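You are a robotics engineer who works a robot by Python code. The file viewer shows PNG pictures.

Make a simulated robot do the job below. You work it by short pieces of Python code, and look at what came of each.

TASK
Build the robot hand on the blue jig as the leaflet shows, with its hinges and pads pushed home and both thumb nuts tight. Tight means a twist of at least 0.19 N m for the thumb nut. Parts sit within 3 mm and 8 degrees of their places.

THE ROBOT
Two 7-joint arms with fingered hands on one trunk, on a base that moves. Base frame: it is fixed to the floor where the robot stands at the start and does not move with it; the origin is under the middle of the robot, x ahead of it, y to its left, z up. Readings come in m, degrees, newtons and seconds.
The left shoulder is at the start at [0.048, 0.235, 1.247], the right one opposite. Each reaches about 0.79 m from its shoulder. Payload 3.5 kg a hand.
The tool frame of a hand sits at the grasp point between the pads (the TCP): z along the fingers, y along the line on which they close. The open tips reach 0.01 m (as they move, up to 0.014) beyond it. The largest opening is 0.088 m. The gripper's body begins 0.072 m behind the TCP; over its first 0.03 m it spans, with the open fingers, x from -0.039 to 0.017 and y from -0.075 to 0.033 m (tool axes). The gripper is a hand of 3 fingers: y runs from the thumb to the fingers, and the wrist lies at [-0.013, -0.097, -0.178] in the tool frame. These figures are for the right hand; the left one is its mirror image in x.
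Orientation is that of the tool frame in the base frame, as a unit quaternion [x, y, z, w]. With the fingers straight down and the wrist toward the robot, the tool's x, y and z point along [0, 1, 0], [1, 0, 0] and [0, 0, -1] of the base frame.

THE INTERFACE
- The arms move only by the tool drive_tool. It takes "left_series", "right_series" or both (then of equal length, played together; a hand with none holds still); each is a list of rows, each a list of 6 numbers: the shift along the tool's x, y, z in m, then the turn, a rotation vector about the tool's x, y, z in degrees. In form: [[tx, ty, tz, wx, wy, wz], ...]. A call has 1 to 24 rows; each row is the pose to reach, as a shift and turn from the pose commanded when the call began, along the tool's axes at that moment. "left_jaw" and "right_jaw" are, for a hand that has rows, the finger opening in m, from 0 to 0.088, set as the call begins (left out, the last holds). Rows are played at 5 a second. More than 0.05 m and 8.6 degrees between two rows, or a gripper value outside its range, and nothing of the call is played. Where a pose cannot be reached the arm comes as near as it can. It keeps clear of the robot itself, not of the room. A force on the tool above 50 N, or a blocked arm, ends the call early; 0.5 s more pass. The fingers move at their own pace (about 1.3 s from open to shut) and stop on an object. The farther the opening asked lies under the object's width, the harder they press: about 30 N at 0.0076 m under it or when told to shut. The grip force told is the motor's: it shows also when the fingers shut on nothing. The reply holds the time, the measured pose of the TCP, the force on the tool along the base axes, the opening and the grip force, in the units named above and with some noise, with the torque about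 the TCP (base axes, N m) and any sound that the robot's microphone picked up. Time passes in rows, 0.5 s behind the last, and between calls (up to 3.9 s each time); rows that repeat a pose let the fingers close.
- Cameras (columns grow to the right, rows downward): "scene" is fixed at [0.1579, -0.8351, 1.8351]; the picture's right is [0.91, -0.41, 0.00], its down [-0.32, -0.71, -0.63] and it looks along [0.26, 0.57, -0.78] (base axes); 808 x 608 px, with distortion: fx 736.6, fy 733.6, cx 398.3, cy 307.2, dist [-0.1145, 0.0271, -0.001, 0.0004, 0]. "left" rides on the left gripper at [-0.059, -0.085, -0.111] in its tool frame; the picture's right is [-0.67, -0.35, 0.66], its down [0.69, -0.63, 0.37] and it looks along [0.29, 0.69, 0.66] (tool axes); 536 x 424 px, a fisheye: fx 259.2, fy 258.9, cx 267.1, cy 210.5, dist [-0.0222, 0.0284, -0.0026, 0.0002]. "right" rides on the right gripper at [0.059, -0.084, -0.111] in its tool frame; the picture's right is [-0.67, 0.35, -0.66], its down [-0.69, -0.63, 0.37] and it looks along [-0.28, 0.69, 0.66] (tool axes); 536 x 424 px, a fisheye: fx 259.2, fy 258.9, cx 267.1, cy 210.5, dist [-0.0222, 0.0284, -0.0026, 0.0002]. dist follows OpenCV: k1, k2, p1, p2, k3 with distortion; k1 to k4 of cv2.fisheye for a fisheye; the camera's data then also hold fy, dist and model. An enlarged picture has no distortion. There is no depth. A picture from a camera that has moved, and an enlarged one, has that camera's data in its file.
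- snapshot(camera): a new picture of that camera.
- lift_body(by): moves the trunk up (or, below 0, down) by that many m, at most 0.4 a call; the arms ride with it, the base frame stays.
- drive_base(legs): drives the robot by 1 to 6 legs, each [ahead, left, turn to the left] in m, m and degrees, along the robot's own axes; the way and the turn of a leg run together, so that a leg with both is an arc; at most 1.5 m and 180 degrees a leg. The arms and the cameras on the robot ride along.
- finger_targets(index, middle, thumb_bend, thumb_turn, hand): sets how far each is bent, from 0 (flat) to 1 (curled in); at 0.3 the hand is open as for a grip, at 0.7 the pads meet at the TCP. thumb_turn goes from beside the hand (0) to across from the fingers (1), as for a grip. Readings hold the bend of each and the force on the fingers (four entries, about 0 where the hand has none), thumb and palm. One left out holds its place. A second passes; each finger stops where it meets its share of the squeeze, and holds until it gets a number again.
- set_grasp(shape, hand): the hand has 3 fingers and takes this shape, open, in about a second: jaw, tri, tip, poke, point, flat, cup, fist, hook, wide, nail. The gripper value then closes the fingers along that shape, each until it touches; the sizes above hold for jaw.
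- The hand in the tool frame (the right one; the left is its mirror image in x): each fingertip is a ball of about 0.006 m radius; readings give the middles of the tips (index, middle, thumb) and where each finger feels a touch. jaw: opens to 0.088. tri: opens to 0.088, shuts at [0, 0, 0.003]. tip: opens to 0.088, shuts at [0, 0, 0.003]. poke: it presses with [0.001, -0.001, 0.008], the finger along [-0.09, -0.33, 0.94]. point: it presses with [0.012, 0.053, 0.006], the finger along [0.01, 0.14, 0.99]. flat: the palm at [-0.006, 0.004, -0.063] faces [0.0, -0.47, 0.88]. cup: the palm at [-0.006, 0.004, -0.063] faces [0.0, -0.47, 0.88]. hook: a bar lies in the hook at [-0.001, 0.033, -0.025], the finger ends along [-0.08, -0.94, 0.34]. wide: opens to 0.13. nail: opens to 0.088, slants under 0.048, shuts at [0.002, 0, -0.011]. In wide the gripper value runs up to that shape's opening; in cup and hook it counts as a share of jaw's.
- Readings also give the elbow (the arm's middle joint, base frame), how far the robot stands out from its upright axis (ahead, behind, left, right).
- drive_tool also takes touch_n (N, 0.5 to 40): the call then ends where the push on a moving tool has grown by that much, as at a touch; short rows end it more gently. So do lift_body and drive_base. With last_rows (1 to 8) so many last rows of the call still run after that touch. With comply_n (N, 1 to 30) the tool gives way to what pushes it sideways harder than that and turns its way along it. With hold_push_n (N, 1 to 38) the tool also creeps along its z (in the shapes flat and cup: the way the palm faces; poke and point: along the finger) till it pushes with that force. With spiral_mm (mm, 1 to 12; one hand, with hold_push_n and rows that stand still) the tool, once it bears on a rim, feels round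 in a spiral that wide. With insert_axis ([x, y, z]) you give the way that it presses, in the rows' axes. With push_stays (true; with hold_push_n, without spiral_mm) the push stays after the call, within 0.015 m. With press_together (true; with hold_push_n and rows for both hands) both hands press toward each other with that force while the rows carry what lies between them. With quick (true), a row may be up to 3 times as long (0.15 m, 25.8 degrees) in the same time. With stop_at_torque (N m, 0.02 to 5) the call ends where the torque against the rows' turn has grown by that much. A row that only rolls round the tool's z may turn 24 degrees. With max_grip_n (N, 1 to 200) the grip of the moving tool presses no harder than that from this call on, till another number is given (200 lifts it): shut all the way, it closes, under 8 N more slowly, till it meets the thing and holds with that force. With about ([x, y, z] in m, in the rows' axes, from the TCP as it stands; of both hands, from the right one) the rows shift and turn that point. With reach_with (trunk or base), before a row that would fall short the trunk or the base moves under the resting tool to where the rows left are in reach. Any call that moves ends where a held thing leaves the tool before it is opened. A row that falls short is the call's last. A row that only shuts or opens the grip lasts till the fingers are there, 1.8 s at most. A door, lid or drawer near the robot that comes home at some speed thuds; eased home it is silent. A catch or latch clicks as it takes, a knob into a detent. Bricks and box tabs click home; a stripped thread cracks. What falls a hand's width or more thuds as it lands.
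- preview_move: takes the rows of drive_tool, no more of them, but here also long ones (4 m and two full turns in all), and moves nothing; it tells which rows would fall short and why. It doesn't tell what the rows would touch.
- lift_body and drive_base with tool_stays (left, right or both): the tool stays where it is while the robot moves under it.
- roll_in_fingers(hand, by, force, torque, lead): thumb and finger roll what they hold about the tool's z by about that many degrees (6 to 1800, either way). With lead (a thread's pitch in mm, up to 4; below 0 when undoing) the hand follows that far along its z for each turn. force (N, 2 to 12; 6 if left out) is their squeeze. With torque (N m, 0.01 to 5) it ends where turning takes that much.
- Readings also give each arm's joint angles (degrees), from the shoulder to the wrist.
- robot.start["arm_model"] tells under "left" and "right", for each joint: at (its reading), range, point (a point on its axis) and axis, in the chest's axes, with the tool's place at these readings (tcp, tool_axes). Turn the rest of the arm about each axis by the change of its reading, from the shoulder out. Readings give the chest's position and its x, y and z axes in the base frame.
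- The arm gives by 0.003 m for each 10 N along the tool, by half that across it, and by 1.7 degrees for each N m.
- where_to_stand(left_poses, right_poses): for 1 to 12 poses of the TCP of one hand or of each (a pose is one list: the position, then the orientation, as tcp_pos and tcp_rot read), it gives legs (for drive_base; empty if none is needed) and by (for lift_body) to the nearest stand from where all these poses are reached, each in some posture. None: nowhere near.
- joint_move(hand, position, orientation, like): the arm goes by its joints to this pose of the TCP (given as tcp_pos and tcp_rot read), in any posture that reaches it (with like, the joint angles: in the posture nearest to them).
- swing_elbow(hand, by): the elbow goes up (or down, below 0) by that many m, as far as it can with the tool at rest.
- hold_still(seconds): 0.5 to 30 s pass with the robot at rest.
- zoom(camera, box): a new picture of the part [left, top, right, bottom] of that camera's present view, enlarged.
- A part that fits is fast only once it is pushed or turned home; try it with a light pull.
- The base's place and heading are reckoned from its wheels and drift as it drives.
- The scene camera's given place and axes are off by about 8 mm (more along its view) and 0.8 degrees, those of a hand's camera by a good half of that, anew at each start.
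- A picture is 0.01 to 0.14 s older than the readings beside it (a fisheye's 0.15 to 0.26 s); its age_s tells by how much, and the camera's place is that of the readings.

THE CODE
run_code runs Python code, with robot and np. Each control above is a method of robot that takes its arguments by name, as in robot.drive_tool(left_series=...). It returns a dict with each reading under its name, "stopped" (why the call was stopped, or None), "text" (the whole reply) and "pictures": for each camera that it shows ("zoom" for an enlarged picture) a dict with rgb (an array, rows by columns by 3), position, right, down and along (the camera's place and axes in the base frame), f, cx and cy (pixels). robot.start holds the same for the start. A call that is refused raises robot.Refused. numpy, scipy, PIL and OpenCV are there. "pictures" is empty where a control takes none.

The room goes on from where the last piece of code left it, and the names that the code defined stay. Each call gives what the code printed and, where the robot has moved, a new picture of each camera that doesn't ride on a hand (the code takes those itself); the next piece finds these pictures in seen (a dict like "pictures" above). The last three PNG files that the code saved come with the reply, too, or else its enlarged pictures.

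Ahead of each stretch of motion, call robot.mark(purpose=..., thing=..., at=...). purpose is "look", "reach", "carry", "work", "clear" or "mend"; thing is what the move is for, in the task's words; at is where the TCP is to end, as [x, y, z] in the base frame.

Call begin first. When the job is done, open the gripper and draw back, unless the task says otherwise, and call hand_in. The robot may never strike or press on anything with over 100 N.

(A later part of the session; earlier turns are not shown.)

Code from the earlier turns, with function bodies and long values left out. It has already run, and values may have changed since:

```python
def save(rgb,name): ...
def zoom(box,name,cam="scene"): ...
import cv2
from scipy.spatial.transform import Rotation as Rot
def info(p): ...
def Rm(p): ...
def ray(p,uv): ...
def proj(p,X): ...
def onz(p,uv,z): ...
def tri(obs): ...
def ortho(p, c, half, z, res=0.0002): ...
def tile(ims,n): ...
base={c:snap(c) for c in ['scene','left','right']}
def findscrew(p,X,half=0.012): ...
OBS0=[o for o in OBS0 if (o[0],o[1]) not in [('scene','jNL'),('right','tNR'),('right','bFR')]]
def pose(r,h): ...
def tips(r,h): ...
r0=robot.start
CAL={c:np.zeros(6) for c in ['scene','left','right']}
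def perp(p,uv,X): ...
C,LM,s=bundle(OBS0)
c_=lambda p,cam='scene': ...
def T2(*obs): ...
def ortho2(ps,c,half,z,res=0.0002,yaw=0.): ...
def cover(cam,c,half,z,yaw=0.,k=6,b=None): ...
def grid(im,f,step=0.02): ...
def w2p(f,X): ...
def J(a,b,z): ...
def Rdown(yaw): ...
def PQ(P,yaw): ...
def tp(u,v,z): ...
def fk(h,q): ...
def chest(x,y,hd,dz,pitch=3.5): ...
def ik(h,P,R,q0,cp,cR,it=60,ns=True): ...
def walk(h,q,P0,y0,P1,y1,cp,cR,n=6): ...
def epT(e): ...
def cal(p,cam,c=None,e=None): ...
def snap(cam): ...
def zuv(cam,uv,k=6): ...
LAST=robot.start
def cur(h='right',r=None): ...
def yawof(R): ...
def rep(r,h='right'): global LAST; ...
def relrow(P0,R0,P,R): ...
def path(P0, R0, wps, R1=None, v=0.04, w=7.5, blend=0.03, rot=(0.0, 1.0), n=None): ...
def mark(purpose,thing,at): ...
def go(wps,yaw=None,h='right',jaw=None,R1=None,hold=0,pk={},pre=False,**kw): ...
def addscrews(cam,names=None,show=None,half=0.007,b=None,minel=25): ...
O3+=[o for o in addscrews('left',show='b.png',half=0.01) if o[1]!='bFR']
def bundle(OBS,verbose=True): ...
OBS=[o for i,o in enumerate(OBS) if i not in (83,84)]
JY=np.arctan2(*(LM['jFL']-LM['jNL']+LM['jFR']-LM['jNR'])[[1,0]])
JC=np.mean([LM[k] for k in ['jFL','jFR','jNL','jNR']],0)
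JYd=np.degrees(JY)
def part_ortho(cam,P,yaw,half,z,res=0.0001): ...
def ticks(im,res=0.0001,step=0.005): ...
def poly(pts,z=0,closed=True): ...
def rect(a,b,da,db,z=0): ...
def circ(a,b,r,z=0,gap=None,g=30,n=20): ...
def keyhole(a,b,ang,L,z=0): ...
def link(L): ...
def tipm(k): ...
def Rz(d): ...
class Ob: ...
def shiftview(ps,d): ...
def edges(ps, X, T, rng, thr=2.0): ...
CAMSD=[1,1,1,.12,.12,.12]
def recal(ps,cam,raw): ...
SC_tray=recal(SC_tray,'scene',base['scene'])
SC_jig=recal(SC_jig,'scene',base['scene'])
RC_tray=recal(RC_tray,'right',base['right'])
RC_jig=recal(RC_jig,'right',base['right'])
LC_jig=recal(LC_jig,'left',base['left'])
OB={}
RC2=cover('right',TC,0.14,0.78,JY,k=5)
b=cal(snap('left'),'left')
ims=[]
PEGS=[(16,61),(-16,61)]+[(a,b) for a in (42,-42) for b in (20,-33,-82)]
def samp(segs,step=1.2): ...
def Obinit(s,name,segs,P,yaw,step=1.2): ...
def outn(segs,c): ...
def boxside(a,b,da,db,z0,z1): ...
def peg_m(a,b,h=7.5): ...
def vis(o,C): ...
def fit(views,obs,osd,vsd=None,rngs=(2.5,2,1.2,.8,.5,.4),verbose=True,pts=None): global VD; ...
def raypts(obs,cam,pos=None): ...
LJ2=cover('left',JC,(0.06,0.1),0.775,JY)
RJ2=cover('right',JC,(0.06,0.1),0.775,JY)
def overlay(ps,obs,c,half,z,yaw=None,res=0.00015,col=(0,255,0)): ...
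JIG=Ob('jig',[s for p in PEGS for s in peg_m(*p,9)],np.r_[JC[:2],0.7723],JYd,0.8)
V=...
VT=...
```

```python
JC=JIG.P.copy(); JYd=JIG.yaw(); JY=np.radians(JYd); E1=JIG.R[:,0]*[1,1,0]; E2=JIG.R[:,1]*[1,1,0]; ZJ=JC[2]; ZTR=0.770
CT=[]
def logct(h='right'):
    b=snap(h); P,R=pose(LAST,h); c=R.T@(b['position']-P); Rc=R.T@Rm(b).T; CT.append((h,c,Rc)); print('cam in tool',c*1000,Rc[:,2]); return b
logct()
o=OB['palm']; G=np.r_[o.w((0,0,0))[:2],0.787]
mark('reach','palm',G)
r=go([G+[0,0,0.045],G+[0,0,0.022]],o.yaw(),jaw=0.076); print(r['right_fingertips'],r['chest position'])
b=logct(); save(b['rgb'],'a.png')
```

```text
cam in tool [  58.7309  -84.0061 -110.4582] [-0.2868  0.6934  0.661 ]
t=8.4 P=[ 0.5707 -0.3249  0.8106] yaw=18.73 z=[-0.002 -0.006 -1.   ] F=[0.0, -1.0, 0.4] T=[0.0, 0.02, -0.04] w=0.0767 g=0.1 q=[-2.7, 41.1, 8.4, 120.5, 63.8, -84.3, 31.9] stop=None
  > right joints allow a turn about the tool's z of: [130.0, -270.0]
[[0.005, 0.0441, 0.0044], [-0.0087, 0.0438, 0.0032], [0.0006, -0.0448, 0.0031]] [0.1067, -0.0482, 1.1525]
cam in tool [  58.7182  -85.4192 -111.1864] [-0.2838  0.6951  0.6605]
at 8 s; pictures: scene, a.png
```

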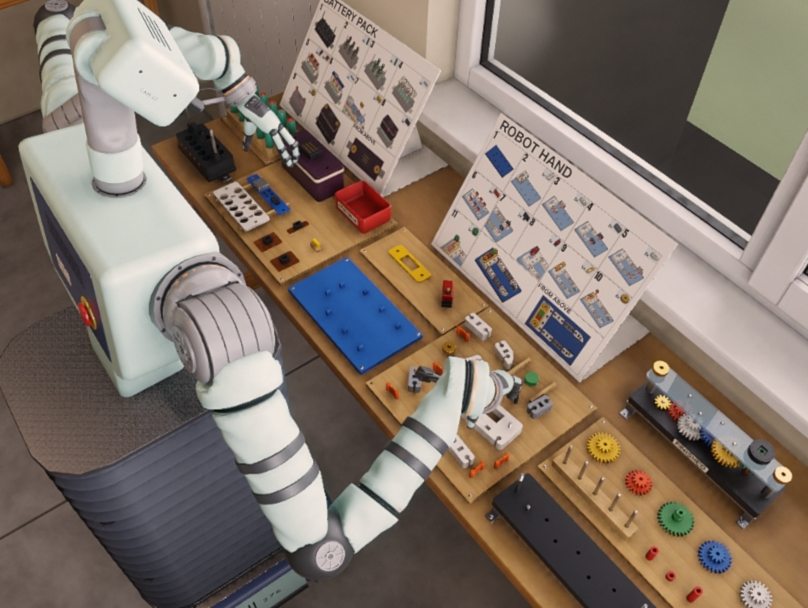

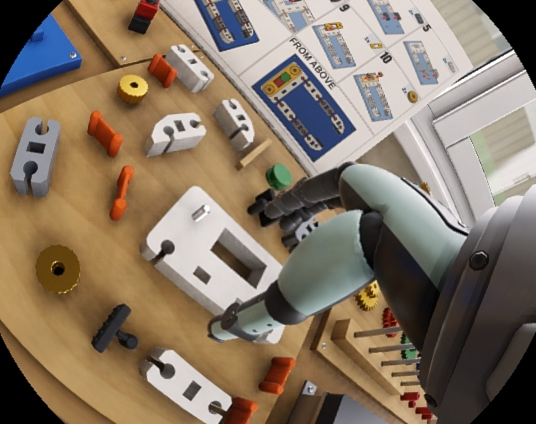

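```python
def camtool(h='right'):
    L=[c for c in CT if c[0]==h]; c=np.mean([l[1] for l in L],0); R=Rot.from_matrix([l[2] for l in L]).mean().as_matrix()
    cc=CAL[h]; return c+R@cc[:3], R@Rot.from_rotvec(cc[3:]).as_matrix()
def toolfrom(ps,h='right'):
    c,Rc=camtool(h); R=Rm(ps[0]).T@Rc.T; return ps[0]['position']-R@c,R
P,R=pose(r0,'right'); CT.append(('right',R.T@(base['right']['position']-P),R.T@Rm(base['right']).T))
def screwpts(cam,names=None,half=0.006):
    out=[]
    for o in addscrews(cam,names,half=half,minel=22):
        p=cal(o[2],cam); X=onz(p,o[3],LM[o[1]][2]); 
        if np.linalg.norm(X-LM[o[1]])<0.0045: out.append((LM[o[1]],ray(p,o[3])[1]))
    return out
def tiles(cam,pts,k=3.0):
    # enlarged pictures that cover the given points
    b=cal(snap(cam),cam); pts=np.array(pts); v=pts-b['position']; uv=proj(b,pts); H,W=b['rgb'].shape[:2]
    ok=(uv[:,0]>4)&(uv[:,0]<W-4)&(uv[:,1]>4)&(uv[:,1]<H-4)&(v@b['along']>0.4*np.linalg.norm(v,axis=1)); uv=uv[ok]
    w=np.array([W/k,H/k] if cam=='scene' else [W/k*.8,W/k*.8]); ps=[]
    while len(uv):
        i=np.argmin(uv[:,0]+uv[:,1]); near=(np.abs(uv-uv[i])<w*0.8).all(1); l=uv[near].min(0); near&=((uv-l)<=w*0.8).all(1)
        if not near.any(): near[i]=True
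        m=(uv[near].min(0)+uv[near].max(0))/2; ps.append(cal(zuv(cam,m,k),cam)); uv=uv[~((np.abs(uv-m)<=w*0.42).all(1))]
    return ps
def allpts(obs): return np.vstack([o.P+o.X[::3]@o.R.T for o in obs])
HSD=[1.5,1.5,1.5,.2,.2,.2]
def tstr(P,R): return f"P={P} yaw={yawof(R):.2f} z={R[:,2].round(3)}"
obs=[OB[k] for k in ['palm','w2','g1','tipB','tipA','w1']]
ps=tiles('right',allpts(obs)); print(len(ps))
V=fit([ps],obs,[None]*len(obs),[HSD],pts=[screwpts('right')],verbose=2)
print('reading',tstr(*cur())); print('camera ',tstr(*toolfrom(ps))); print('regist.',tstr(*toolfrom(V[0]))); print(G)
save(overlay(V[0],obs,OB['palm'].w((0,30,0)),0.08,0.788,res=0.0002),'a.png')
```

```text
6
palm in [342] / 431
w2 in [174] / 180
g1 in [160] / 160
tipB in [158] / 167
tipA in [160] / 167
w1 in [176] / 180
 view 0 [-0.07  0.4  -1.82  0.   -0.1  -0.05] screws [4.1 0.  0.  0.1 0.  0.1]
reading P=[ 0.5707 -0.3249  0.8106] yaw=18.73 z=[-0.002 -0.006 -1.   ]
camera  P=[ 0.5706 -0.3251  0.8112] yaw=18.79 z=[-0.001 -0.005 -1.   ]
regist. P=[ 0.5707 -0.3248  0.8096] yaw=18.74 z=[ 0.    -0.005 -1.   ]
[ 0.5713 -0.3243  0.787 ]
at 8 s; pictures: a.png
```

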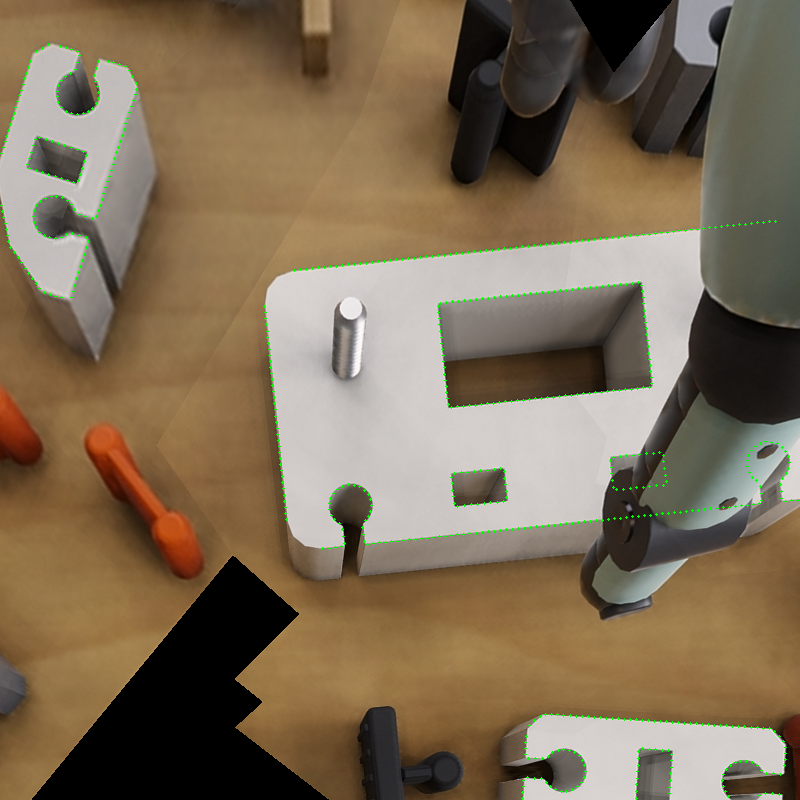

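```python
EST={}
def est(h='right'): return EST[h] if EST.get(h) is not None else cur(h)
def go(wps,yaw=None,h='right',jaw=None,R1=None,hold=0,pk={},pre=False,**kw):
    P0,R0=est(h)
    if yaw is not None: R1=Rdown(yaw)
    rows=path(P0,R0,wps,R1,**pk); rows+=[rows[-1]]*hold
    if pre: print(len(rows),robot.preview_move(**{h+'_series':rows})['text']); return
    a={h+'_series':rows}
    if jaw is not None: a[h+'_jaw']=jaw
    r=robot.drive_tool(**a,**kw); EST[h]=None
    if r['stopped'] is None and 'hold_push_n' not in kw and 'comply_n' not in kw and np.linalg.norm(np.array(wps[-1])-P0)<0.06 and 'short' not in r['text']: EST[h]=(np.array(wps[-1],float),R0 if R1 is None else R1)
    return rep(r,h)
def grip(w,h='right',n=1,**kw):
    r=rep(robot.drive_tool(**{h+'_series':[[0]*6]*n,h+'_jaw':w},**kw),h); print('  tips',r[h+'_fingertips'],'ff',r[h+'_finger forces']); return r
EST['right']=toolfrom(V[0]); G=np.r_[OB['palm'].P[:2],0.786]
r=go([G],OB['palm'].yaw(),pk=dict(v=0.012))
r=grip(0.04,max_grip_n=20)
def locate(part,fixed,cams=('right',),osd=(2,2,1.5,1.5,1.5,3),show='a.png',half=0.04,k=3.0,rngs=(2.5,2,1.2,.8,.5,.4),res=0.00015,h='right'):
    parts=part if isinstance(part,list) else ([part] if part else []); views=[];pts=[]
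    for c in cams: views.append(tiles(c,allpts(parts+fixed),k if c=='right' else 6)); pts.append(screwpts(c))
    vs=[[.3,.3,.3,.02,.02,.02] if c=='scene' else HSD for c in cams]
    views=fit(views,fixed,[None]*len(fixed),vs,pts=pts,verbose=2)
    if h in cams: EST[h]=toolfrom(views[cams.index(h)],h); print('tool',tstr(*EST[h]))
    if parts:
        fit(views,parts,[osd]*len(parts),rngs=rngs)
        if show: save(tile([overlay(v,parts+fixed,parts[0].P,half,parts[0].P[2],res=res) for v in views],len(views)),show)
    global VW; VW=views
    return views
def intool(o,h='right'):
    P,R=est(h); return R.T@(o.P-P),R.T@o.R
def carry(o,rel,h='right'):
    P,R=est(h); o.P=P+R@rel[0]; o.R=R@rel[1]
def toolfor(rel,P,yaw):
    R=Rz(yaw)@rel[1].T; return np.array(P)-R@rel[0],R
locate(OB['palm'],[OB[k] for k in ['w2','g1','tipB','tipA','w1']],half=0.065)
rel=intool(OB['palm']); print(rel); logct();
```

```text
t=9.3 P=[ 0.5719 -0.3246  0.7868] yaw=18.73 z=[-0.002 -0.003 -1.   ] F=[0.5, 0.4, 0.4] T=[0.0, -0.03, 0.0] w=0.0767 g=0.0 q=[-3.1, 39.1, 6.7, 117.5, 60.4, -80.3, 28.6] stop=None
  > right joints allow a turn about the tool's z of: [120.0, -260.0]
t=10.6 P=[ 0.5737 -0.3254  0.7878] yaw=18.73 z=[-0.002 -0.006 -1.   ] F=[-0.1, 0.0, -0.7] T=[0.01, -0.04, 0.01] w=0.0476 g=19.5 q=[-3.2, 39.0, 6.7, 117.5, 60.3, -80.2, 28.5] stop=None
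  > right joints allow a turn about the tool's z of: [120.0, -260.0]
  tips [[0.0053, 0.0313, 0.0036], [-0.0105, 0.0309, 0.0032], [0.0002, -0.0309, 0.0014]] ff [12.2, 7.1, 0.0, 0.0, 19.2, 0.1]
w2 in [176] / 180
g1 in [160] / 160
tipB in [165] / 167
tipA in [162] / 167
w1 in [176] / 180
 view 0 [-1.36  1.1   0.87  0.1  -0.04 -0.04] screws [0.1 0.2 0.4 0.1 0.6]
tool P=[ 0.5709 -0.324   0.7872] yaw=18.72 z=[ 0.    -0.006 -1.   ]
palm: P=[ 0.5723 -0.3242  0.7876] yaw=18.76 up=[0.001 0.001 1.   ] jig(a,b,yaw)=(46.85,-326.92,6.02) d [ 1.    0.07 -0.33 -0.06  0.07  0.15] sd [0.13 0.05 0.17 0.16 0.2  0.13] in [302] / 431
(array([-0.0007,  0.0012, -0.0004]), array([[ 0.0007,  1.    , -0.0048],
       [ 1.    , -0.0007,  0.0002],
       [ 0.0002, -0.0048, -1.    ]]))
cam in tool [  59.8728  -86.6082 -108.8879] [-0.2857  0.6952  0.6595]
at 11 s; pictures: scene, a.png
```

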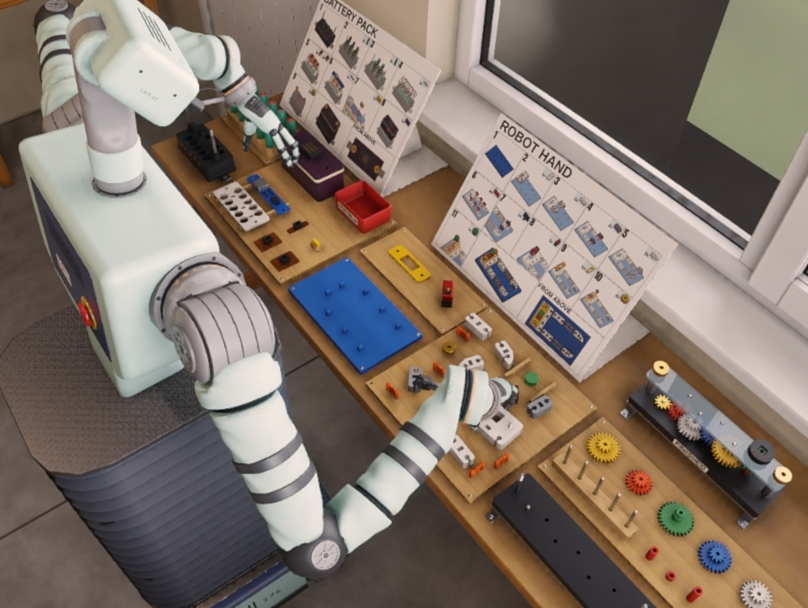

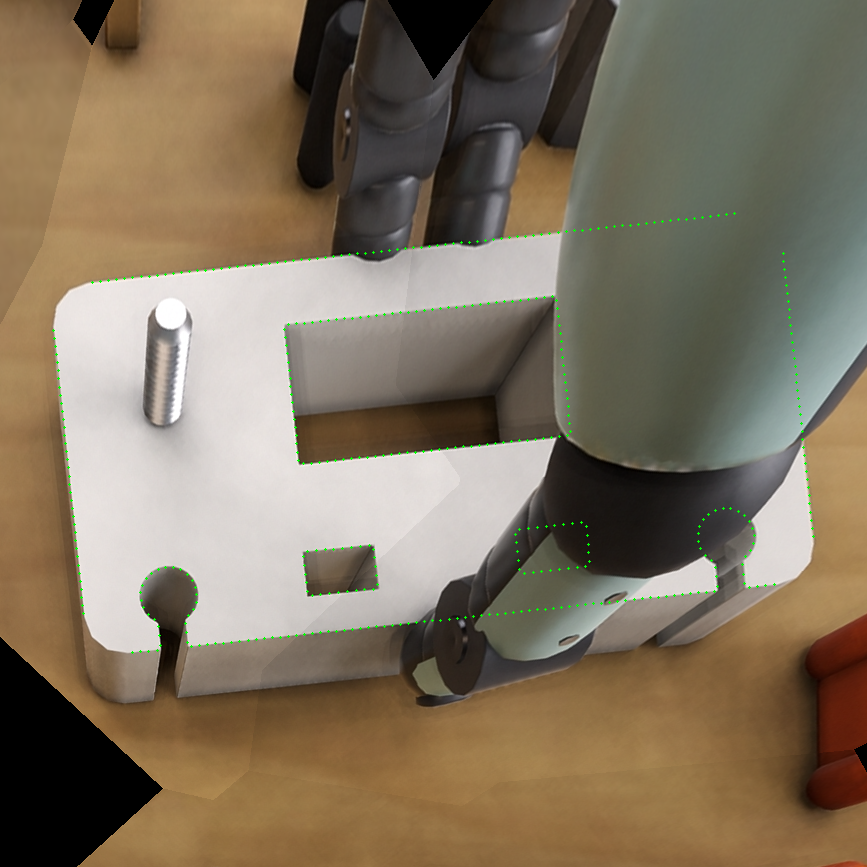

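```python
print(LAST['text'])
P,R=est(); T=P+np.array(LAST['right_fingertips'])@R.T; print(T)
ims=[]
for cam,idx,k in [('right',[0,1],6),('right',[2],6),('scene',[0,1,2],6),('left',[0,1,2],6)]:
    b=cal(snap(cam),cam); z=cal(zuv(cam,proj(b,T[idx].mean(0))[0],k),cam)
    if cam=='right': z=shiftview([z],np.r_[VW[0][0]['position']-z['position'],Rot.from_matrix(Rm(VW[0][0]).T@Rm(z)).as_rotvec()])[0]
    im=z['rgb'].copy()
    for t in T[idx]:
        uv=proj(z,t)[0]; dep=(t-z['position'])@z['along']; cv2.circle(im,tuple(int(a) for a in uv),int(z['f']*0.006/dep),(0,255,0),1)
    ims.append(im)
save(tile(ims,2),'a.png')
```

```text
time: 10.6
left_tcp_pos: [0.4018, 0.264, 0.9513]
left_tcp_rot: [0.937, 0.349, -0.002, 0.002]
left_wrist_force: [0.8, 0.7, -0.3]
left_mean force: [0.1, -0.09, 0.05]
left_wrist_torque: [-0.01, -0.02, 0.01]
left_width: 0.0881
left_grip_force: 0.1
left_shape: jaw
left_bend: [0.3, 0.3, 0.3, 0.97]
left_finger forces: [0.0, 0.1, 0.0, 0.1, 0.0, 0.1]
left_fingertips: [[-0.0053, 0.0495, 0.0014], [0.0083, 0.0495, 0.0027], [-0.0002, -0.0499, 0.0009]]
left_joint angles: [32.9, 94.1, -30.5, 133.1, 112.7, -52.9, -1.5]
left_elbow: [0.1091, 0.497, 1.1725]
right_tcp_pos: [0.5752, -0.3262, 0.7878]
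right_tcp_rot: [0.583, 0.812, -0.003, 0.001]
right_wrist_force: [-0.1, 0.0, -0.7]
right_mean force: [0.05, -0.09, 0.02]
right_wrist_torque: [0.01, -0.04, 0.01]
right_width: 0.0476
right_grip_force: 19.5
right_shape: jaw
right_bend: [0.47, 0.47, 0.51, 1.0]
right_finger forces: [12.2, 7.1, 0.0, 0.0, 19.2, 0.1]
right_fingertips: [[0.0053, 0.0313, 0.0036], [-0.0105, 0.0309, 0.0032], [0.0002, -0.0309, 0.0014]]
right_touch: [[0.0043, 0.0277, 0.0029], [-0.0082, 0.0285, 0.0029], [0.0004, -0.0286, 0.0027]]
right_joint angles: [-3.2, 39.0, 6.7, 117.5, 60.3, -80.2, 28.5]
right_elbow: [0.221, -0.4704, 0.9174]
right joints allow a turn about the tool's z of: [120.0, -260.0]
trunk travel left (down, up): [-0.229, 0.226]
robot x, y, heading: [0.0967, -0.0497, 12.5]
stands out: [0.467, 0.263, 0.602, 0.503]
chest position: [0.1068, -0.0482, 1.1525]
chest axes: [[0.9671, 0.2145, -0.1368], [-0.2165, 0.9763, 0.0], [0.1336, 0.0297, 0.9906]]
[[ 0.5988 -0.3089  0.7835]
 [ 0.6035 -0.324   0.784 ]
 [ 0.5415 -0.3337  0.7858]]
at 11 s; pictures: a.png
```

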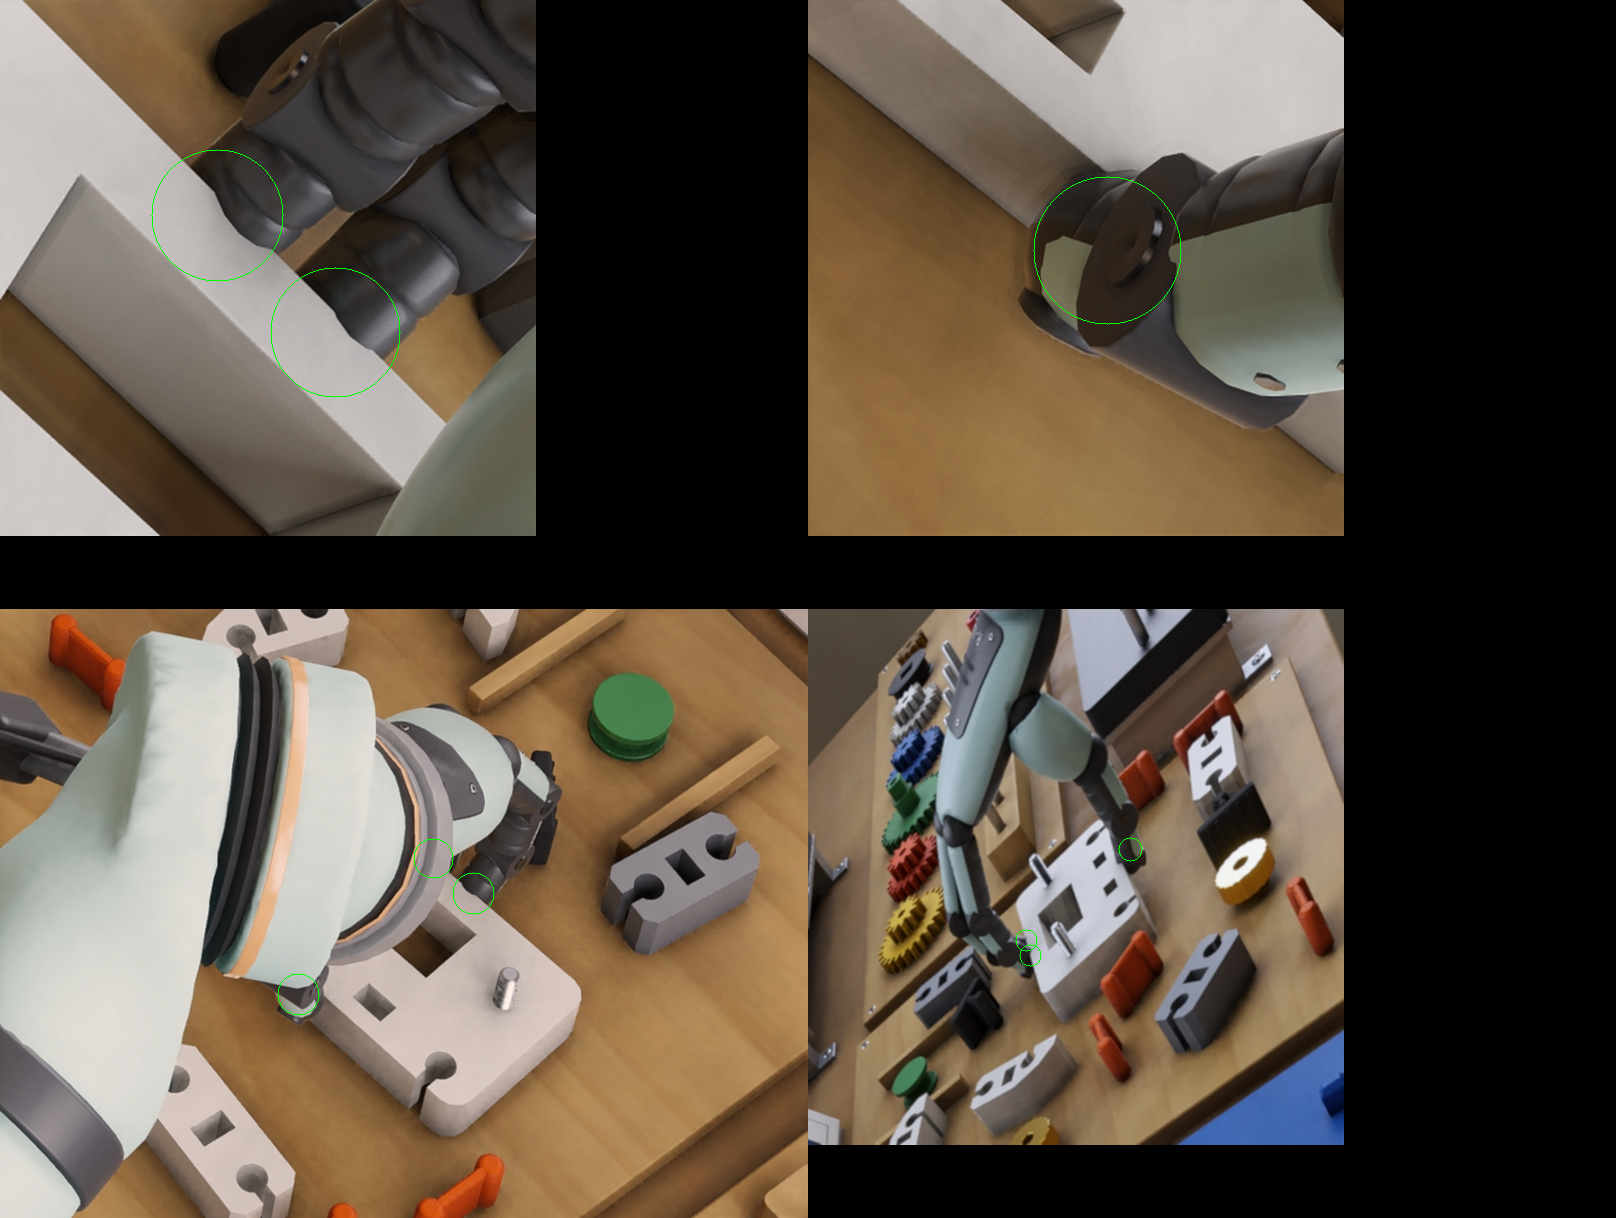

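```python
CT.pop()
def transport(name,rel,Ptop,yaw,zc,thing,at,blend=0.03,h='right',pk={},via=[]):
    Pt,Rt=toolfor(rel,Ptop,yaw); P0,R0=est(h); mark('carry',thing,at)
    r=go([np.r_[P0[:2],zc]]+via+[np.r_[Pt[:2],zc],Pt],R1=Rt,h=h,pk=dict(dict(rot=(0.15,0.85),blend=blend),**pk)); carry(OB[name],rel,h); return r
r=transport('palm',rel,J(0,80,0.808),JYd+90,0.84,'palm',J(0,80,ZJ+0.018)); print(r.get('right_touch'))
b=logct(); save(b['rgb'],'b.png')
V=locate(OB['palm'],[JIG],cams=('right','left','scene'),half=0.07,res=0.00025); print(intool(OB['palm']))
```

```text
t=14.8 P=[0.4381 0.0603 0.809 ] yaw=102.72 z=[ 0.005  0.009 -1.   ] F=[-0.1, -0.4, -0.5] T=[0.0, -0.03, -0.04] w=0.0457 g=19.9 q=[35.1, 17.9, -41.1, 108.8, 80.7, -95.9, 1.0] stop=None
  > right joints allow a turn about the tool's z of: [80.0, -240.0]
[[0.0034, 0.0285, 0.0035], [-0.0101, 0.0279, 0.0031], [0.0002, -0.0282, 0.0027]]
cam in tool [  58.3284  -83.1155 -109.9106] [-0.2856  0.6944  0.6605]
jig in [171, 72, 177] / 1056
 view 0 [-0.47 -1.18  1.41 -0.13 -0.03 -0.05] screws [0.  0.  0.1 0.1]
 view 1 [ 0.74 -0.05  1.65 -0.05  0.13 -0.07] screws [0.1 0.1 4.  0.1 0.  0.2 3.4 0.3 2.  0.8 0.2]
 view 2 [-0.09  0.04  0.03 -0.   -0.   -0.  ] screws [0.1 0.1 0.1 0.1 3.8 0.  0.2 3.2 0.1 0.1 0.  0.1 0.1 0.1]
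tool P=[0.4381 0.0604 0.8098] yaw=102.63 z=[ 0.006  0.007 -1.   ]
palm: P=[0.4393 0.0612 0.8103] yaw=102.10 up=[ 0.016 -0.005  1.   ] jig(a,b,yaw)=(2.12,78.34,89.37) d [ 0.74 -0.5   0.92 -0.15  0.96 -0.65] sd [0.04 0.04 0.05 0.1  0.07 0.07] in [300, 190, 209] / 431
(array([-0.0014,  0.0005, -0.0005]), array([[-0.0093,  0.9997, -0.0217],
       [ 1.    ,  0.0093, -0.003 ],
       [-0.0028, -0.0217, -0.9998]]))
at 15 s; pictures: scene, b.png, a.png
```

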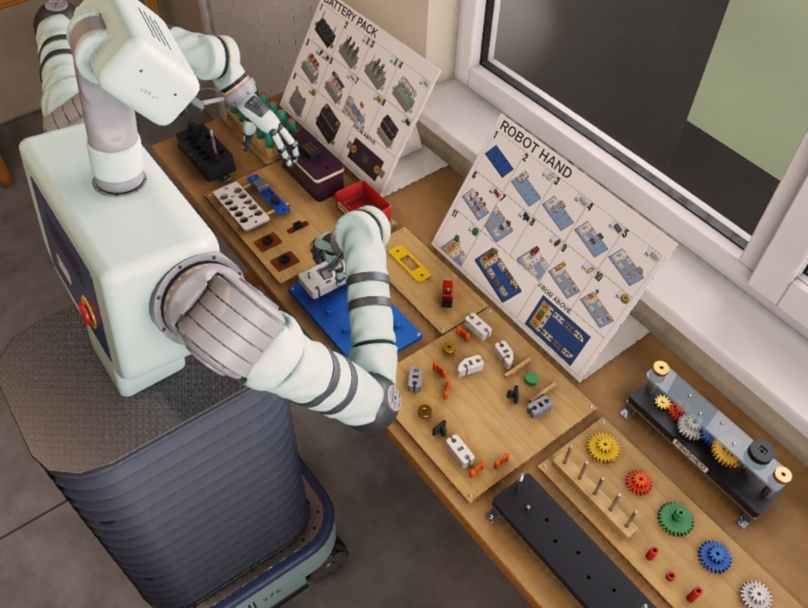

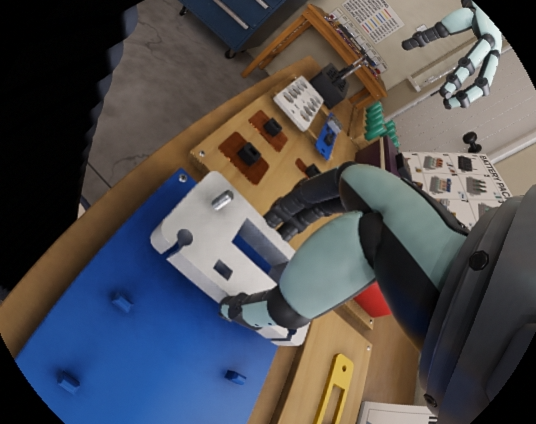

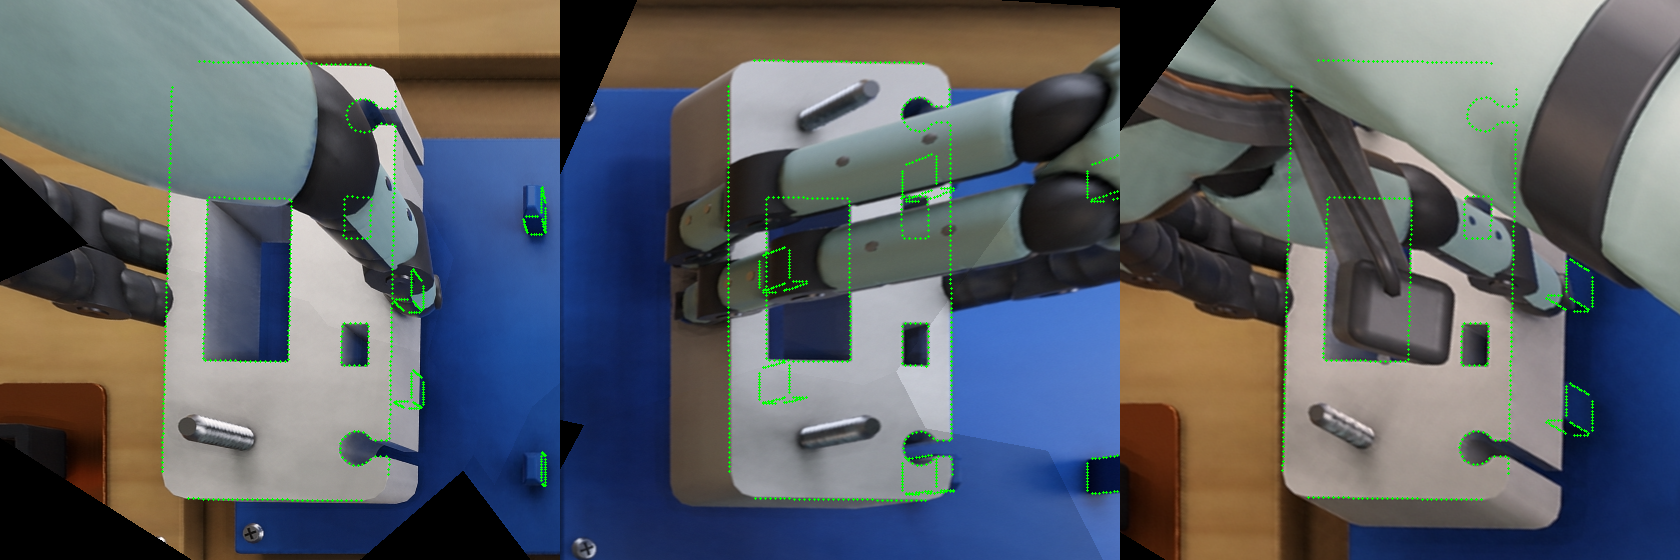

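```python
def seat(name,Ptop,yaw,zal,over=0.002,touch=5,v=0.004,h='right',**kw):
    rel=intool(OB[name],h); Pt,Rt=toolfor(rel,Ptop,yaw); P0,R0=est(h)
    Pa=Pt+[0,0,zal-Ptop[2]]; Pe=Pt-[0,0,over]; rows=[]
    na=max(1,int(np.ceil(np.linalg.norm(Pa-P0)/0.004))); rv=Rot.from_matrix(R0.T@Rt).as_rotvec()
    for t in np.arange(1,na+1)/na: rows.append(relrow(P0,R0,P0+(Pa-P0)*np.array([min(1,1.5*t)]*2+[t]),R0@Rot.from_rotvec(rv*min(1,1.5*t)).as_matrix()))
    n=int(np.ceil((Pa[2]-Pe[2])/v))
    for t in np.arange(1,n+1)/n: rows.append(relrow(P0,R0,Pa+(Pe-Pa)*t,Rt))
    r=robot.drive_tool(**{h+'_series':rows},touch_n=touch,**kw); EST[h]=None; rep(r,h); carry(OB[name],rel,h); print('planned tool',Pt); return r
r=seat('palm',J(0,80,ZJ+0.018),JYd+90,0.805)
V=locate(OB['palm'],[JIG],cams=('right','left','scene'),half=0.07,res=0.00025)
```

```text
t=16.5 P=[0.4367 0.0626 0.7978] yaw=103.17 z=[ 0.016 -0.002 -1.   ] F=[-0.3, 2.1, -1.2] T=[0.02, -0.03, -0.03] w=0.0463 g=19.6 q=[33.7, 16.8, -41.6, 107.9, 78.4, -95.7, -0.9] stop=stopped in row 6 (right hand): the force on the tool changed by as much as was asked; the commanded pose now lies on the row's line, as far along as the tool got
  > right joints allow a turn about the tool's z of: [80.0, -240.0]
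  > stopped in row 6 (right hand): the force on the tool changed by as much as was asked; the commanded pose now lies on the row's line, as far along as the tool got
planned tool [0.4357 0.0615 0.7902]
jig in [177, 97, 105] / 1056
 view 0 [-0.3  -2.06  0.66 -0.06  0.06 -0.1 ] screws [0.  0.  0.  0.1 2.2]
 view 1 [ 0.1   0.11  1.28 -0.07  0.05 -0.01] screws [0.1 0.1 4.5 0.  0.2 0.4 2.7 0.3 0.7 0.1 0.1]
 view 2 [-0.04  0.1  -0.08 -0.   -0.   -0.  ] screws [0.1 0.1 0.1 0.1 2.  0.  0.1 0.  0.1 0.  0.  0.1 3.  0.1]
tool P=[0.4352 0.061  0.7981] yaw=102.99 z=[ 0.019 -0.004 -1.   ]
palm: P=[0.4364 0.0621 0.7986] yaw=103.63 up=[-0.009  0.006  1.   ] jig(a,b,yaw)=(-0.54,79.84,90.89) d [-1.56 -1.37  0.24 -0.12 -0.84  0.99] sd [0.03 0.03 0.04 0.09 0.06 0.06] in [300, 293, 216] / 431
at 17 s; pictures: scene, a.png
```

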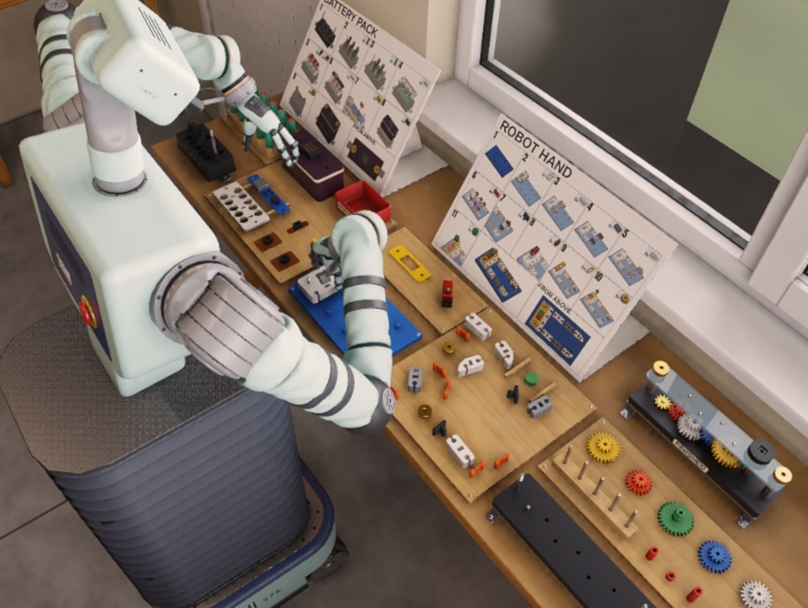

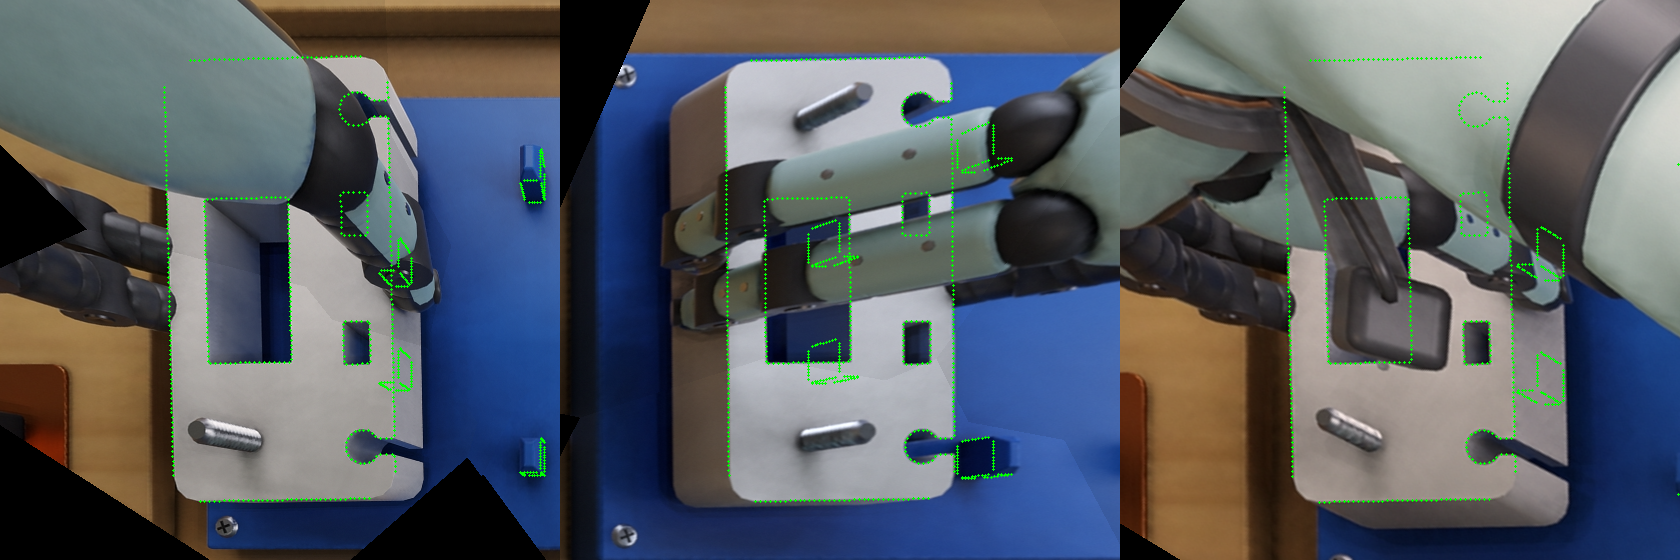

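```python
rel=intool(OB['palm']); P0,R0=est()
r=go([P0+0.0003*E1+0.0006*E2+[0,0,-0.0098]],R1=Rz(-0.6)@R0,pk=dict(n=4),touch_n=8); EST['right']=None; carry(OB['palm'],rel)
V=locate(OB['palm'],[JIG],cams=('right','left','scene'),half=0.07,res=0.00025)
```

```text
t=17.5 P=[0.4366 0.0618 0.7908] yaw=102.72 z=[ 0.018 -0.002 -1.   ] F=[0.3, -1.7, 3.3] T=[0.08, 0.02, 0.04] w=0.0464 g=20.4 q=[32.9, 16.5, -41.7, 106.8, 77.1, -94.3, -2.3] stop=None
  > right joints allow a turn about the tool's z of: [80.0, -240.0]
jig in [167, 93, 119] / 1056
 view 0 [ 0.69 -1.27  1.48 -0.08 -0.1   0.44] screws [0.1 0.  0.  0.1 1.6]
 view 1 [ 0.35 -0.17  1.37 -0.06  0.07 -0.05] screws [0.  0.1 4.5 0.1 0.1 0.3 3.7 0.2 0.3 0.4 0.1]
 view 2 [-0.08  0.03 -0.04 -0.   -0.    0.  ] screws [0.1 0.1 0.1 0.1 3.1 0.  0.2 0.1 0.1 3.2 0.  0.1 0.1 2.3 0.1]
tool P=[0.4358 0.0609 0.7913] yaw=103.06 z=[ 0.019 -0.002 -1.   ]
palm: P=[0.4368 0.0615 0.7921] yaw=103.01 up=[-0.01   0.004  1.   ] jig(a,b,yaw)=(-0.26,79.24,90.27) d [-1.   -1.31  0.81 -0.03 -0.06 -0.35] sd [0.04 0.04 0.04 0.1  0.07 0.07] in [144, 289, 119] / 431
at 18 s; pictures: scene, a.png
```

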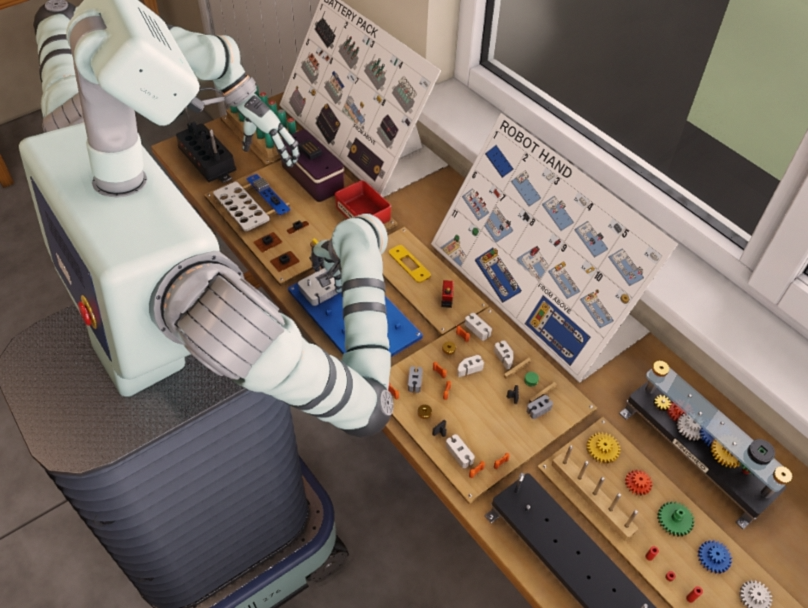

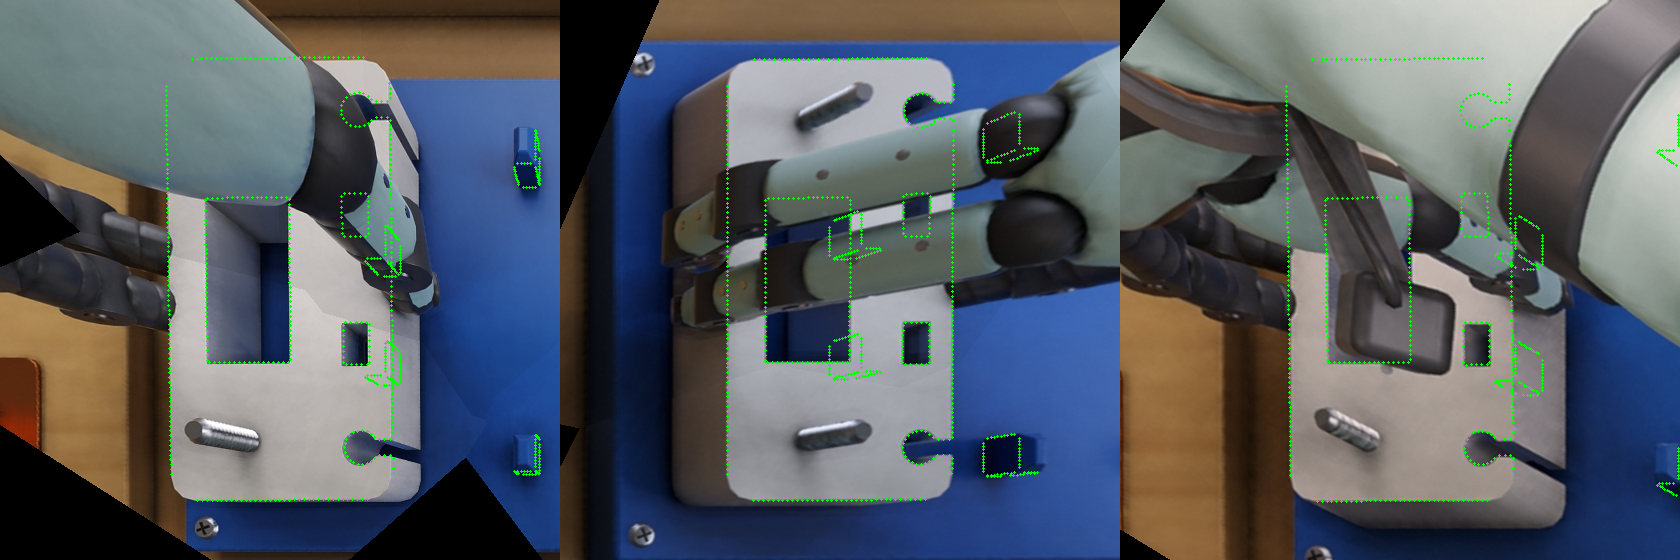

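```python
def release(thing,w,up=0.03,h='right',wait=2,dxy=(0,0),**kw):
    P0,R0=est(h); mark('clear',thing,P0+[0,0,up])
    rows=[[0.]*6]*wait+path(P0,R0,[P0+[dxy[0],dxy[1],up]],v=0.015)
    r=robot.drive_tool(**{h+'_series':rows,h+'_jaw':w},**kw); EST[h]=None; return rep(r,h)
r=release('palm',0.068,0.032)
OB['palm'].P=J(0,80,ZJ+0.018); OB['palm'].R=Rz(JYd+90)
o=OB['w2']; G=np.r_[o.w((0,1,0))[:2],0.783]
mark('reach','white finger link',G); P0,_=est()
r=go([np.r_[P0[:2]-0.03*E2[:2],0.84],np.r_[G[:2],0.84],np.r_[G[:2],0.803]],o.yaw(),jaw=0.036,pk=dict(rot=(0.05,0.85))); print(r['right_fingertips'])
logct()
V=locate(None,[OB[k] for k in ['w2','g1','tipB','tipA','w1']])
V=fit([tiles(c,allpts([OB['palm'],JIG]),6) for c in ['scene','left']],[OB['palm'],JIG],[(1,1,1,1,1,1),None],[[.3,.3,.3,.02,.02,.02],HSD],pts=[screwpts('scene'),screwpts('left')])
P,R=est(); b=cal(snap('left'),'left'); save(zuv('left',proj(b,P+[0,0,0.01])[0],9)['rgb'],'a.png'); save(snap('right')['rgb'],'b.png')
```

```text
t=19.7 P=[0.4366 0.0626 0.8197] yaw=102.60 z=[ 0.018 -0.002 -1.   ] F=[0.1, -1.0, -0.3] T=[0.01, 0.05, -0.01] w=0.0682 g=0.0 q=[36.4, 17.9, -41.5, 110.5, 81.0, -98.0, 4.2] stop=None
  > right joints allow a turn about the tool's z of: [80.0, -240.0]
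t=24.0 P=[ 0.4987 -0.3611  0.8016] yaw=9.26 z=[ 0.003  0.003 -1.   ] F=[0.1, -0.6, -0.3] T=[0.01, -0.01, -0.01] w=0.0354 g=0.1 q=[-19.6, 37.1, 14.7, 131.0, 57.3, -79.8, 36.1] stop=None
  > right joints allow a turn about the tool's z of: [100.0, -270.0]
[[0.0054, 0.0242, 0.0034], [-0.0094, 0.0237, 0.0034], [-0.0005, -0.0244, 0.0025]]
cam in tool [  59.8055  -85.3749 -109.9058] [-0.2849  0.694   0.6612]
w2 in [143] / 180
g1 in [151] / 160
tipB in [163] / 167
tipA in [151] / 167
w1 in [169] / 180
 view 0 [-1.29  0.27  1.14  0.1  -0.16 -0.08] screws [3.5 0.1 0.1 0.4 0.3 0.1]
tool P=[ 0.4969 -0.3601  0.8025] yaw=9.27 z=[ 0.005  0.003 -1.   ]
palm: P=[0.4368 0.0619 0.7911] yaw=102.64 up=[0.001 0.001 1.   ] jig(a,b,yaw)=(-0.20,79.62,89.91) d [-0.11 -0.42  0.26 -0.06  0.04 -0.09] sd [0.05 0.05 0.06 0.07 0.06 0.06] in [424, 430] / 431
 view 0 [-0.08  0.03  0.05 -0.   -0.   -0.  ] screws [0.  0.1 0.1 0.1 0.6 0.  0.1 0.1 0.1 0.1 0.1 0.  0.1 0.1 0.1 0.1]
 view 1 [-1.01  0.63  1.44 -0.05 -0.03 -0.03] screws [0.1 0.1 0.1 0.1 0.2 0.3 2.7 0.3 0.  0.1 0.1]
at 24 s; pictures: scene, a.png, b.png
```

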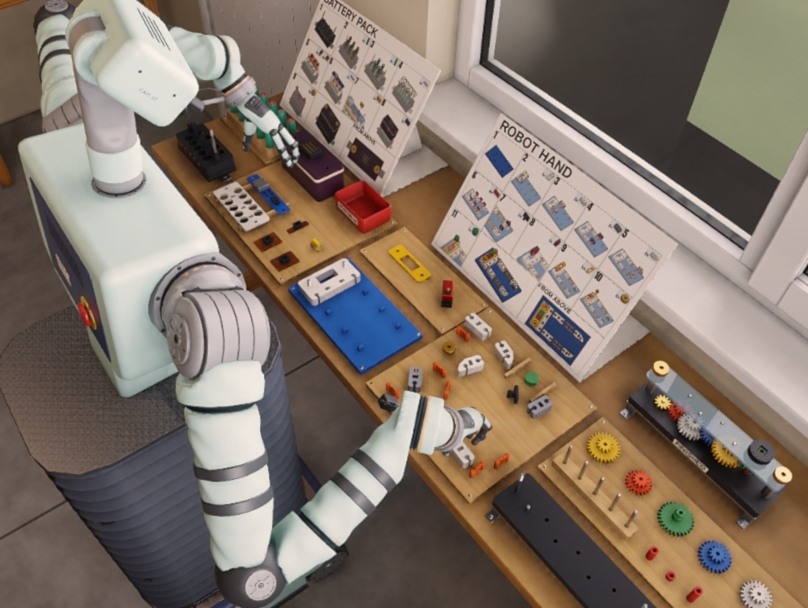

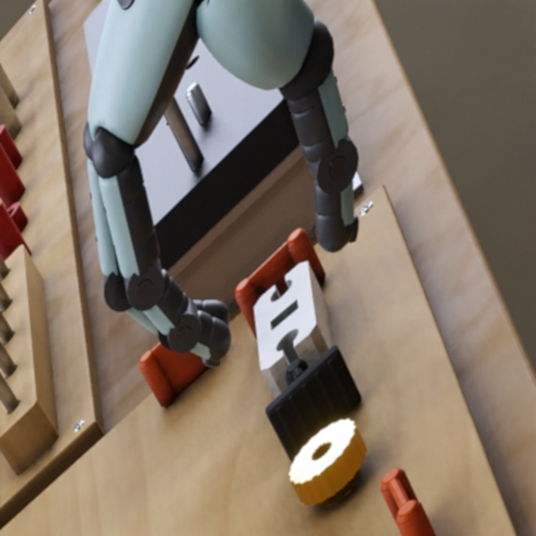

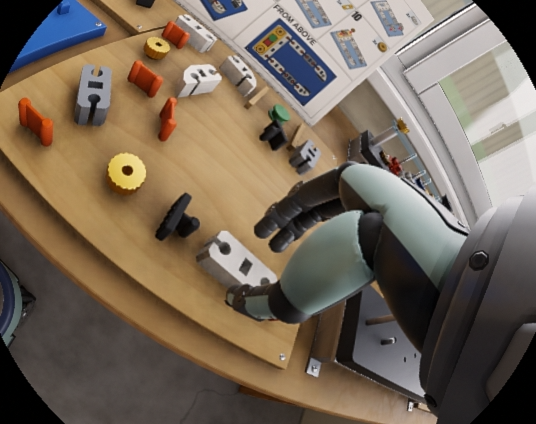

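```python
def profile(name='a.png',x=0.003,cam='left',h='right',hy=0.06,z0=-0.06,z1=0.025,res=0.00015):
    P,R=est(h); b=cal(snap(cam),cam); ps=[cal(zuv(cam,proj(b,P+R@[0,0,-0.015])[0],6),cam)]
    ys=np.arange(hy,-hy,-res); zs=np.arange(z0,z1,res); Z,Y=np.meshgrid(zs,ys,indexing='ij')
    X=P+np.c_[np.full(Y.size,x),Y.ravel(),Z.ravel()]@R.T; uv=proj(ps[0],X).astype(np.float32)
    im=cv2.remap(np.ascontiguousarray(ps[0]['rgb']),uv[:,0].reshape(Y.shape),uv[:,1].reshape(Y.shape),cv2.INTER_CUBIC)
    for y in np.arange(-0.05,0.051,0.01):
        for z in np.arange(-0.05,0.021,0.01): cv2.drawMarker(im,(int((hy-y)/res),int((z-z0)/res)),(255,0,0) if abs(y)+abs(z)<1e-6 else (0,255,255),0,7,1)
    for t in LAST[h+'_fingertips']: cv2.circle(im,(int((hy-t[1])/res),int((t[2]-z0)/res)),int(0.006/res),(0,255,0),1)
    save(im,name)
profile()
```

```text
at 24 s; pictures: a.png
```

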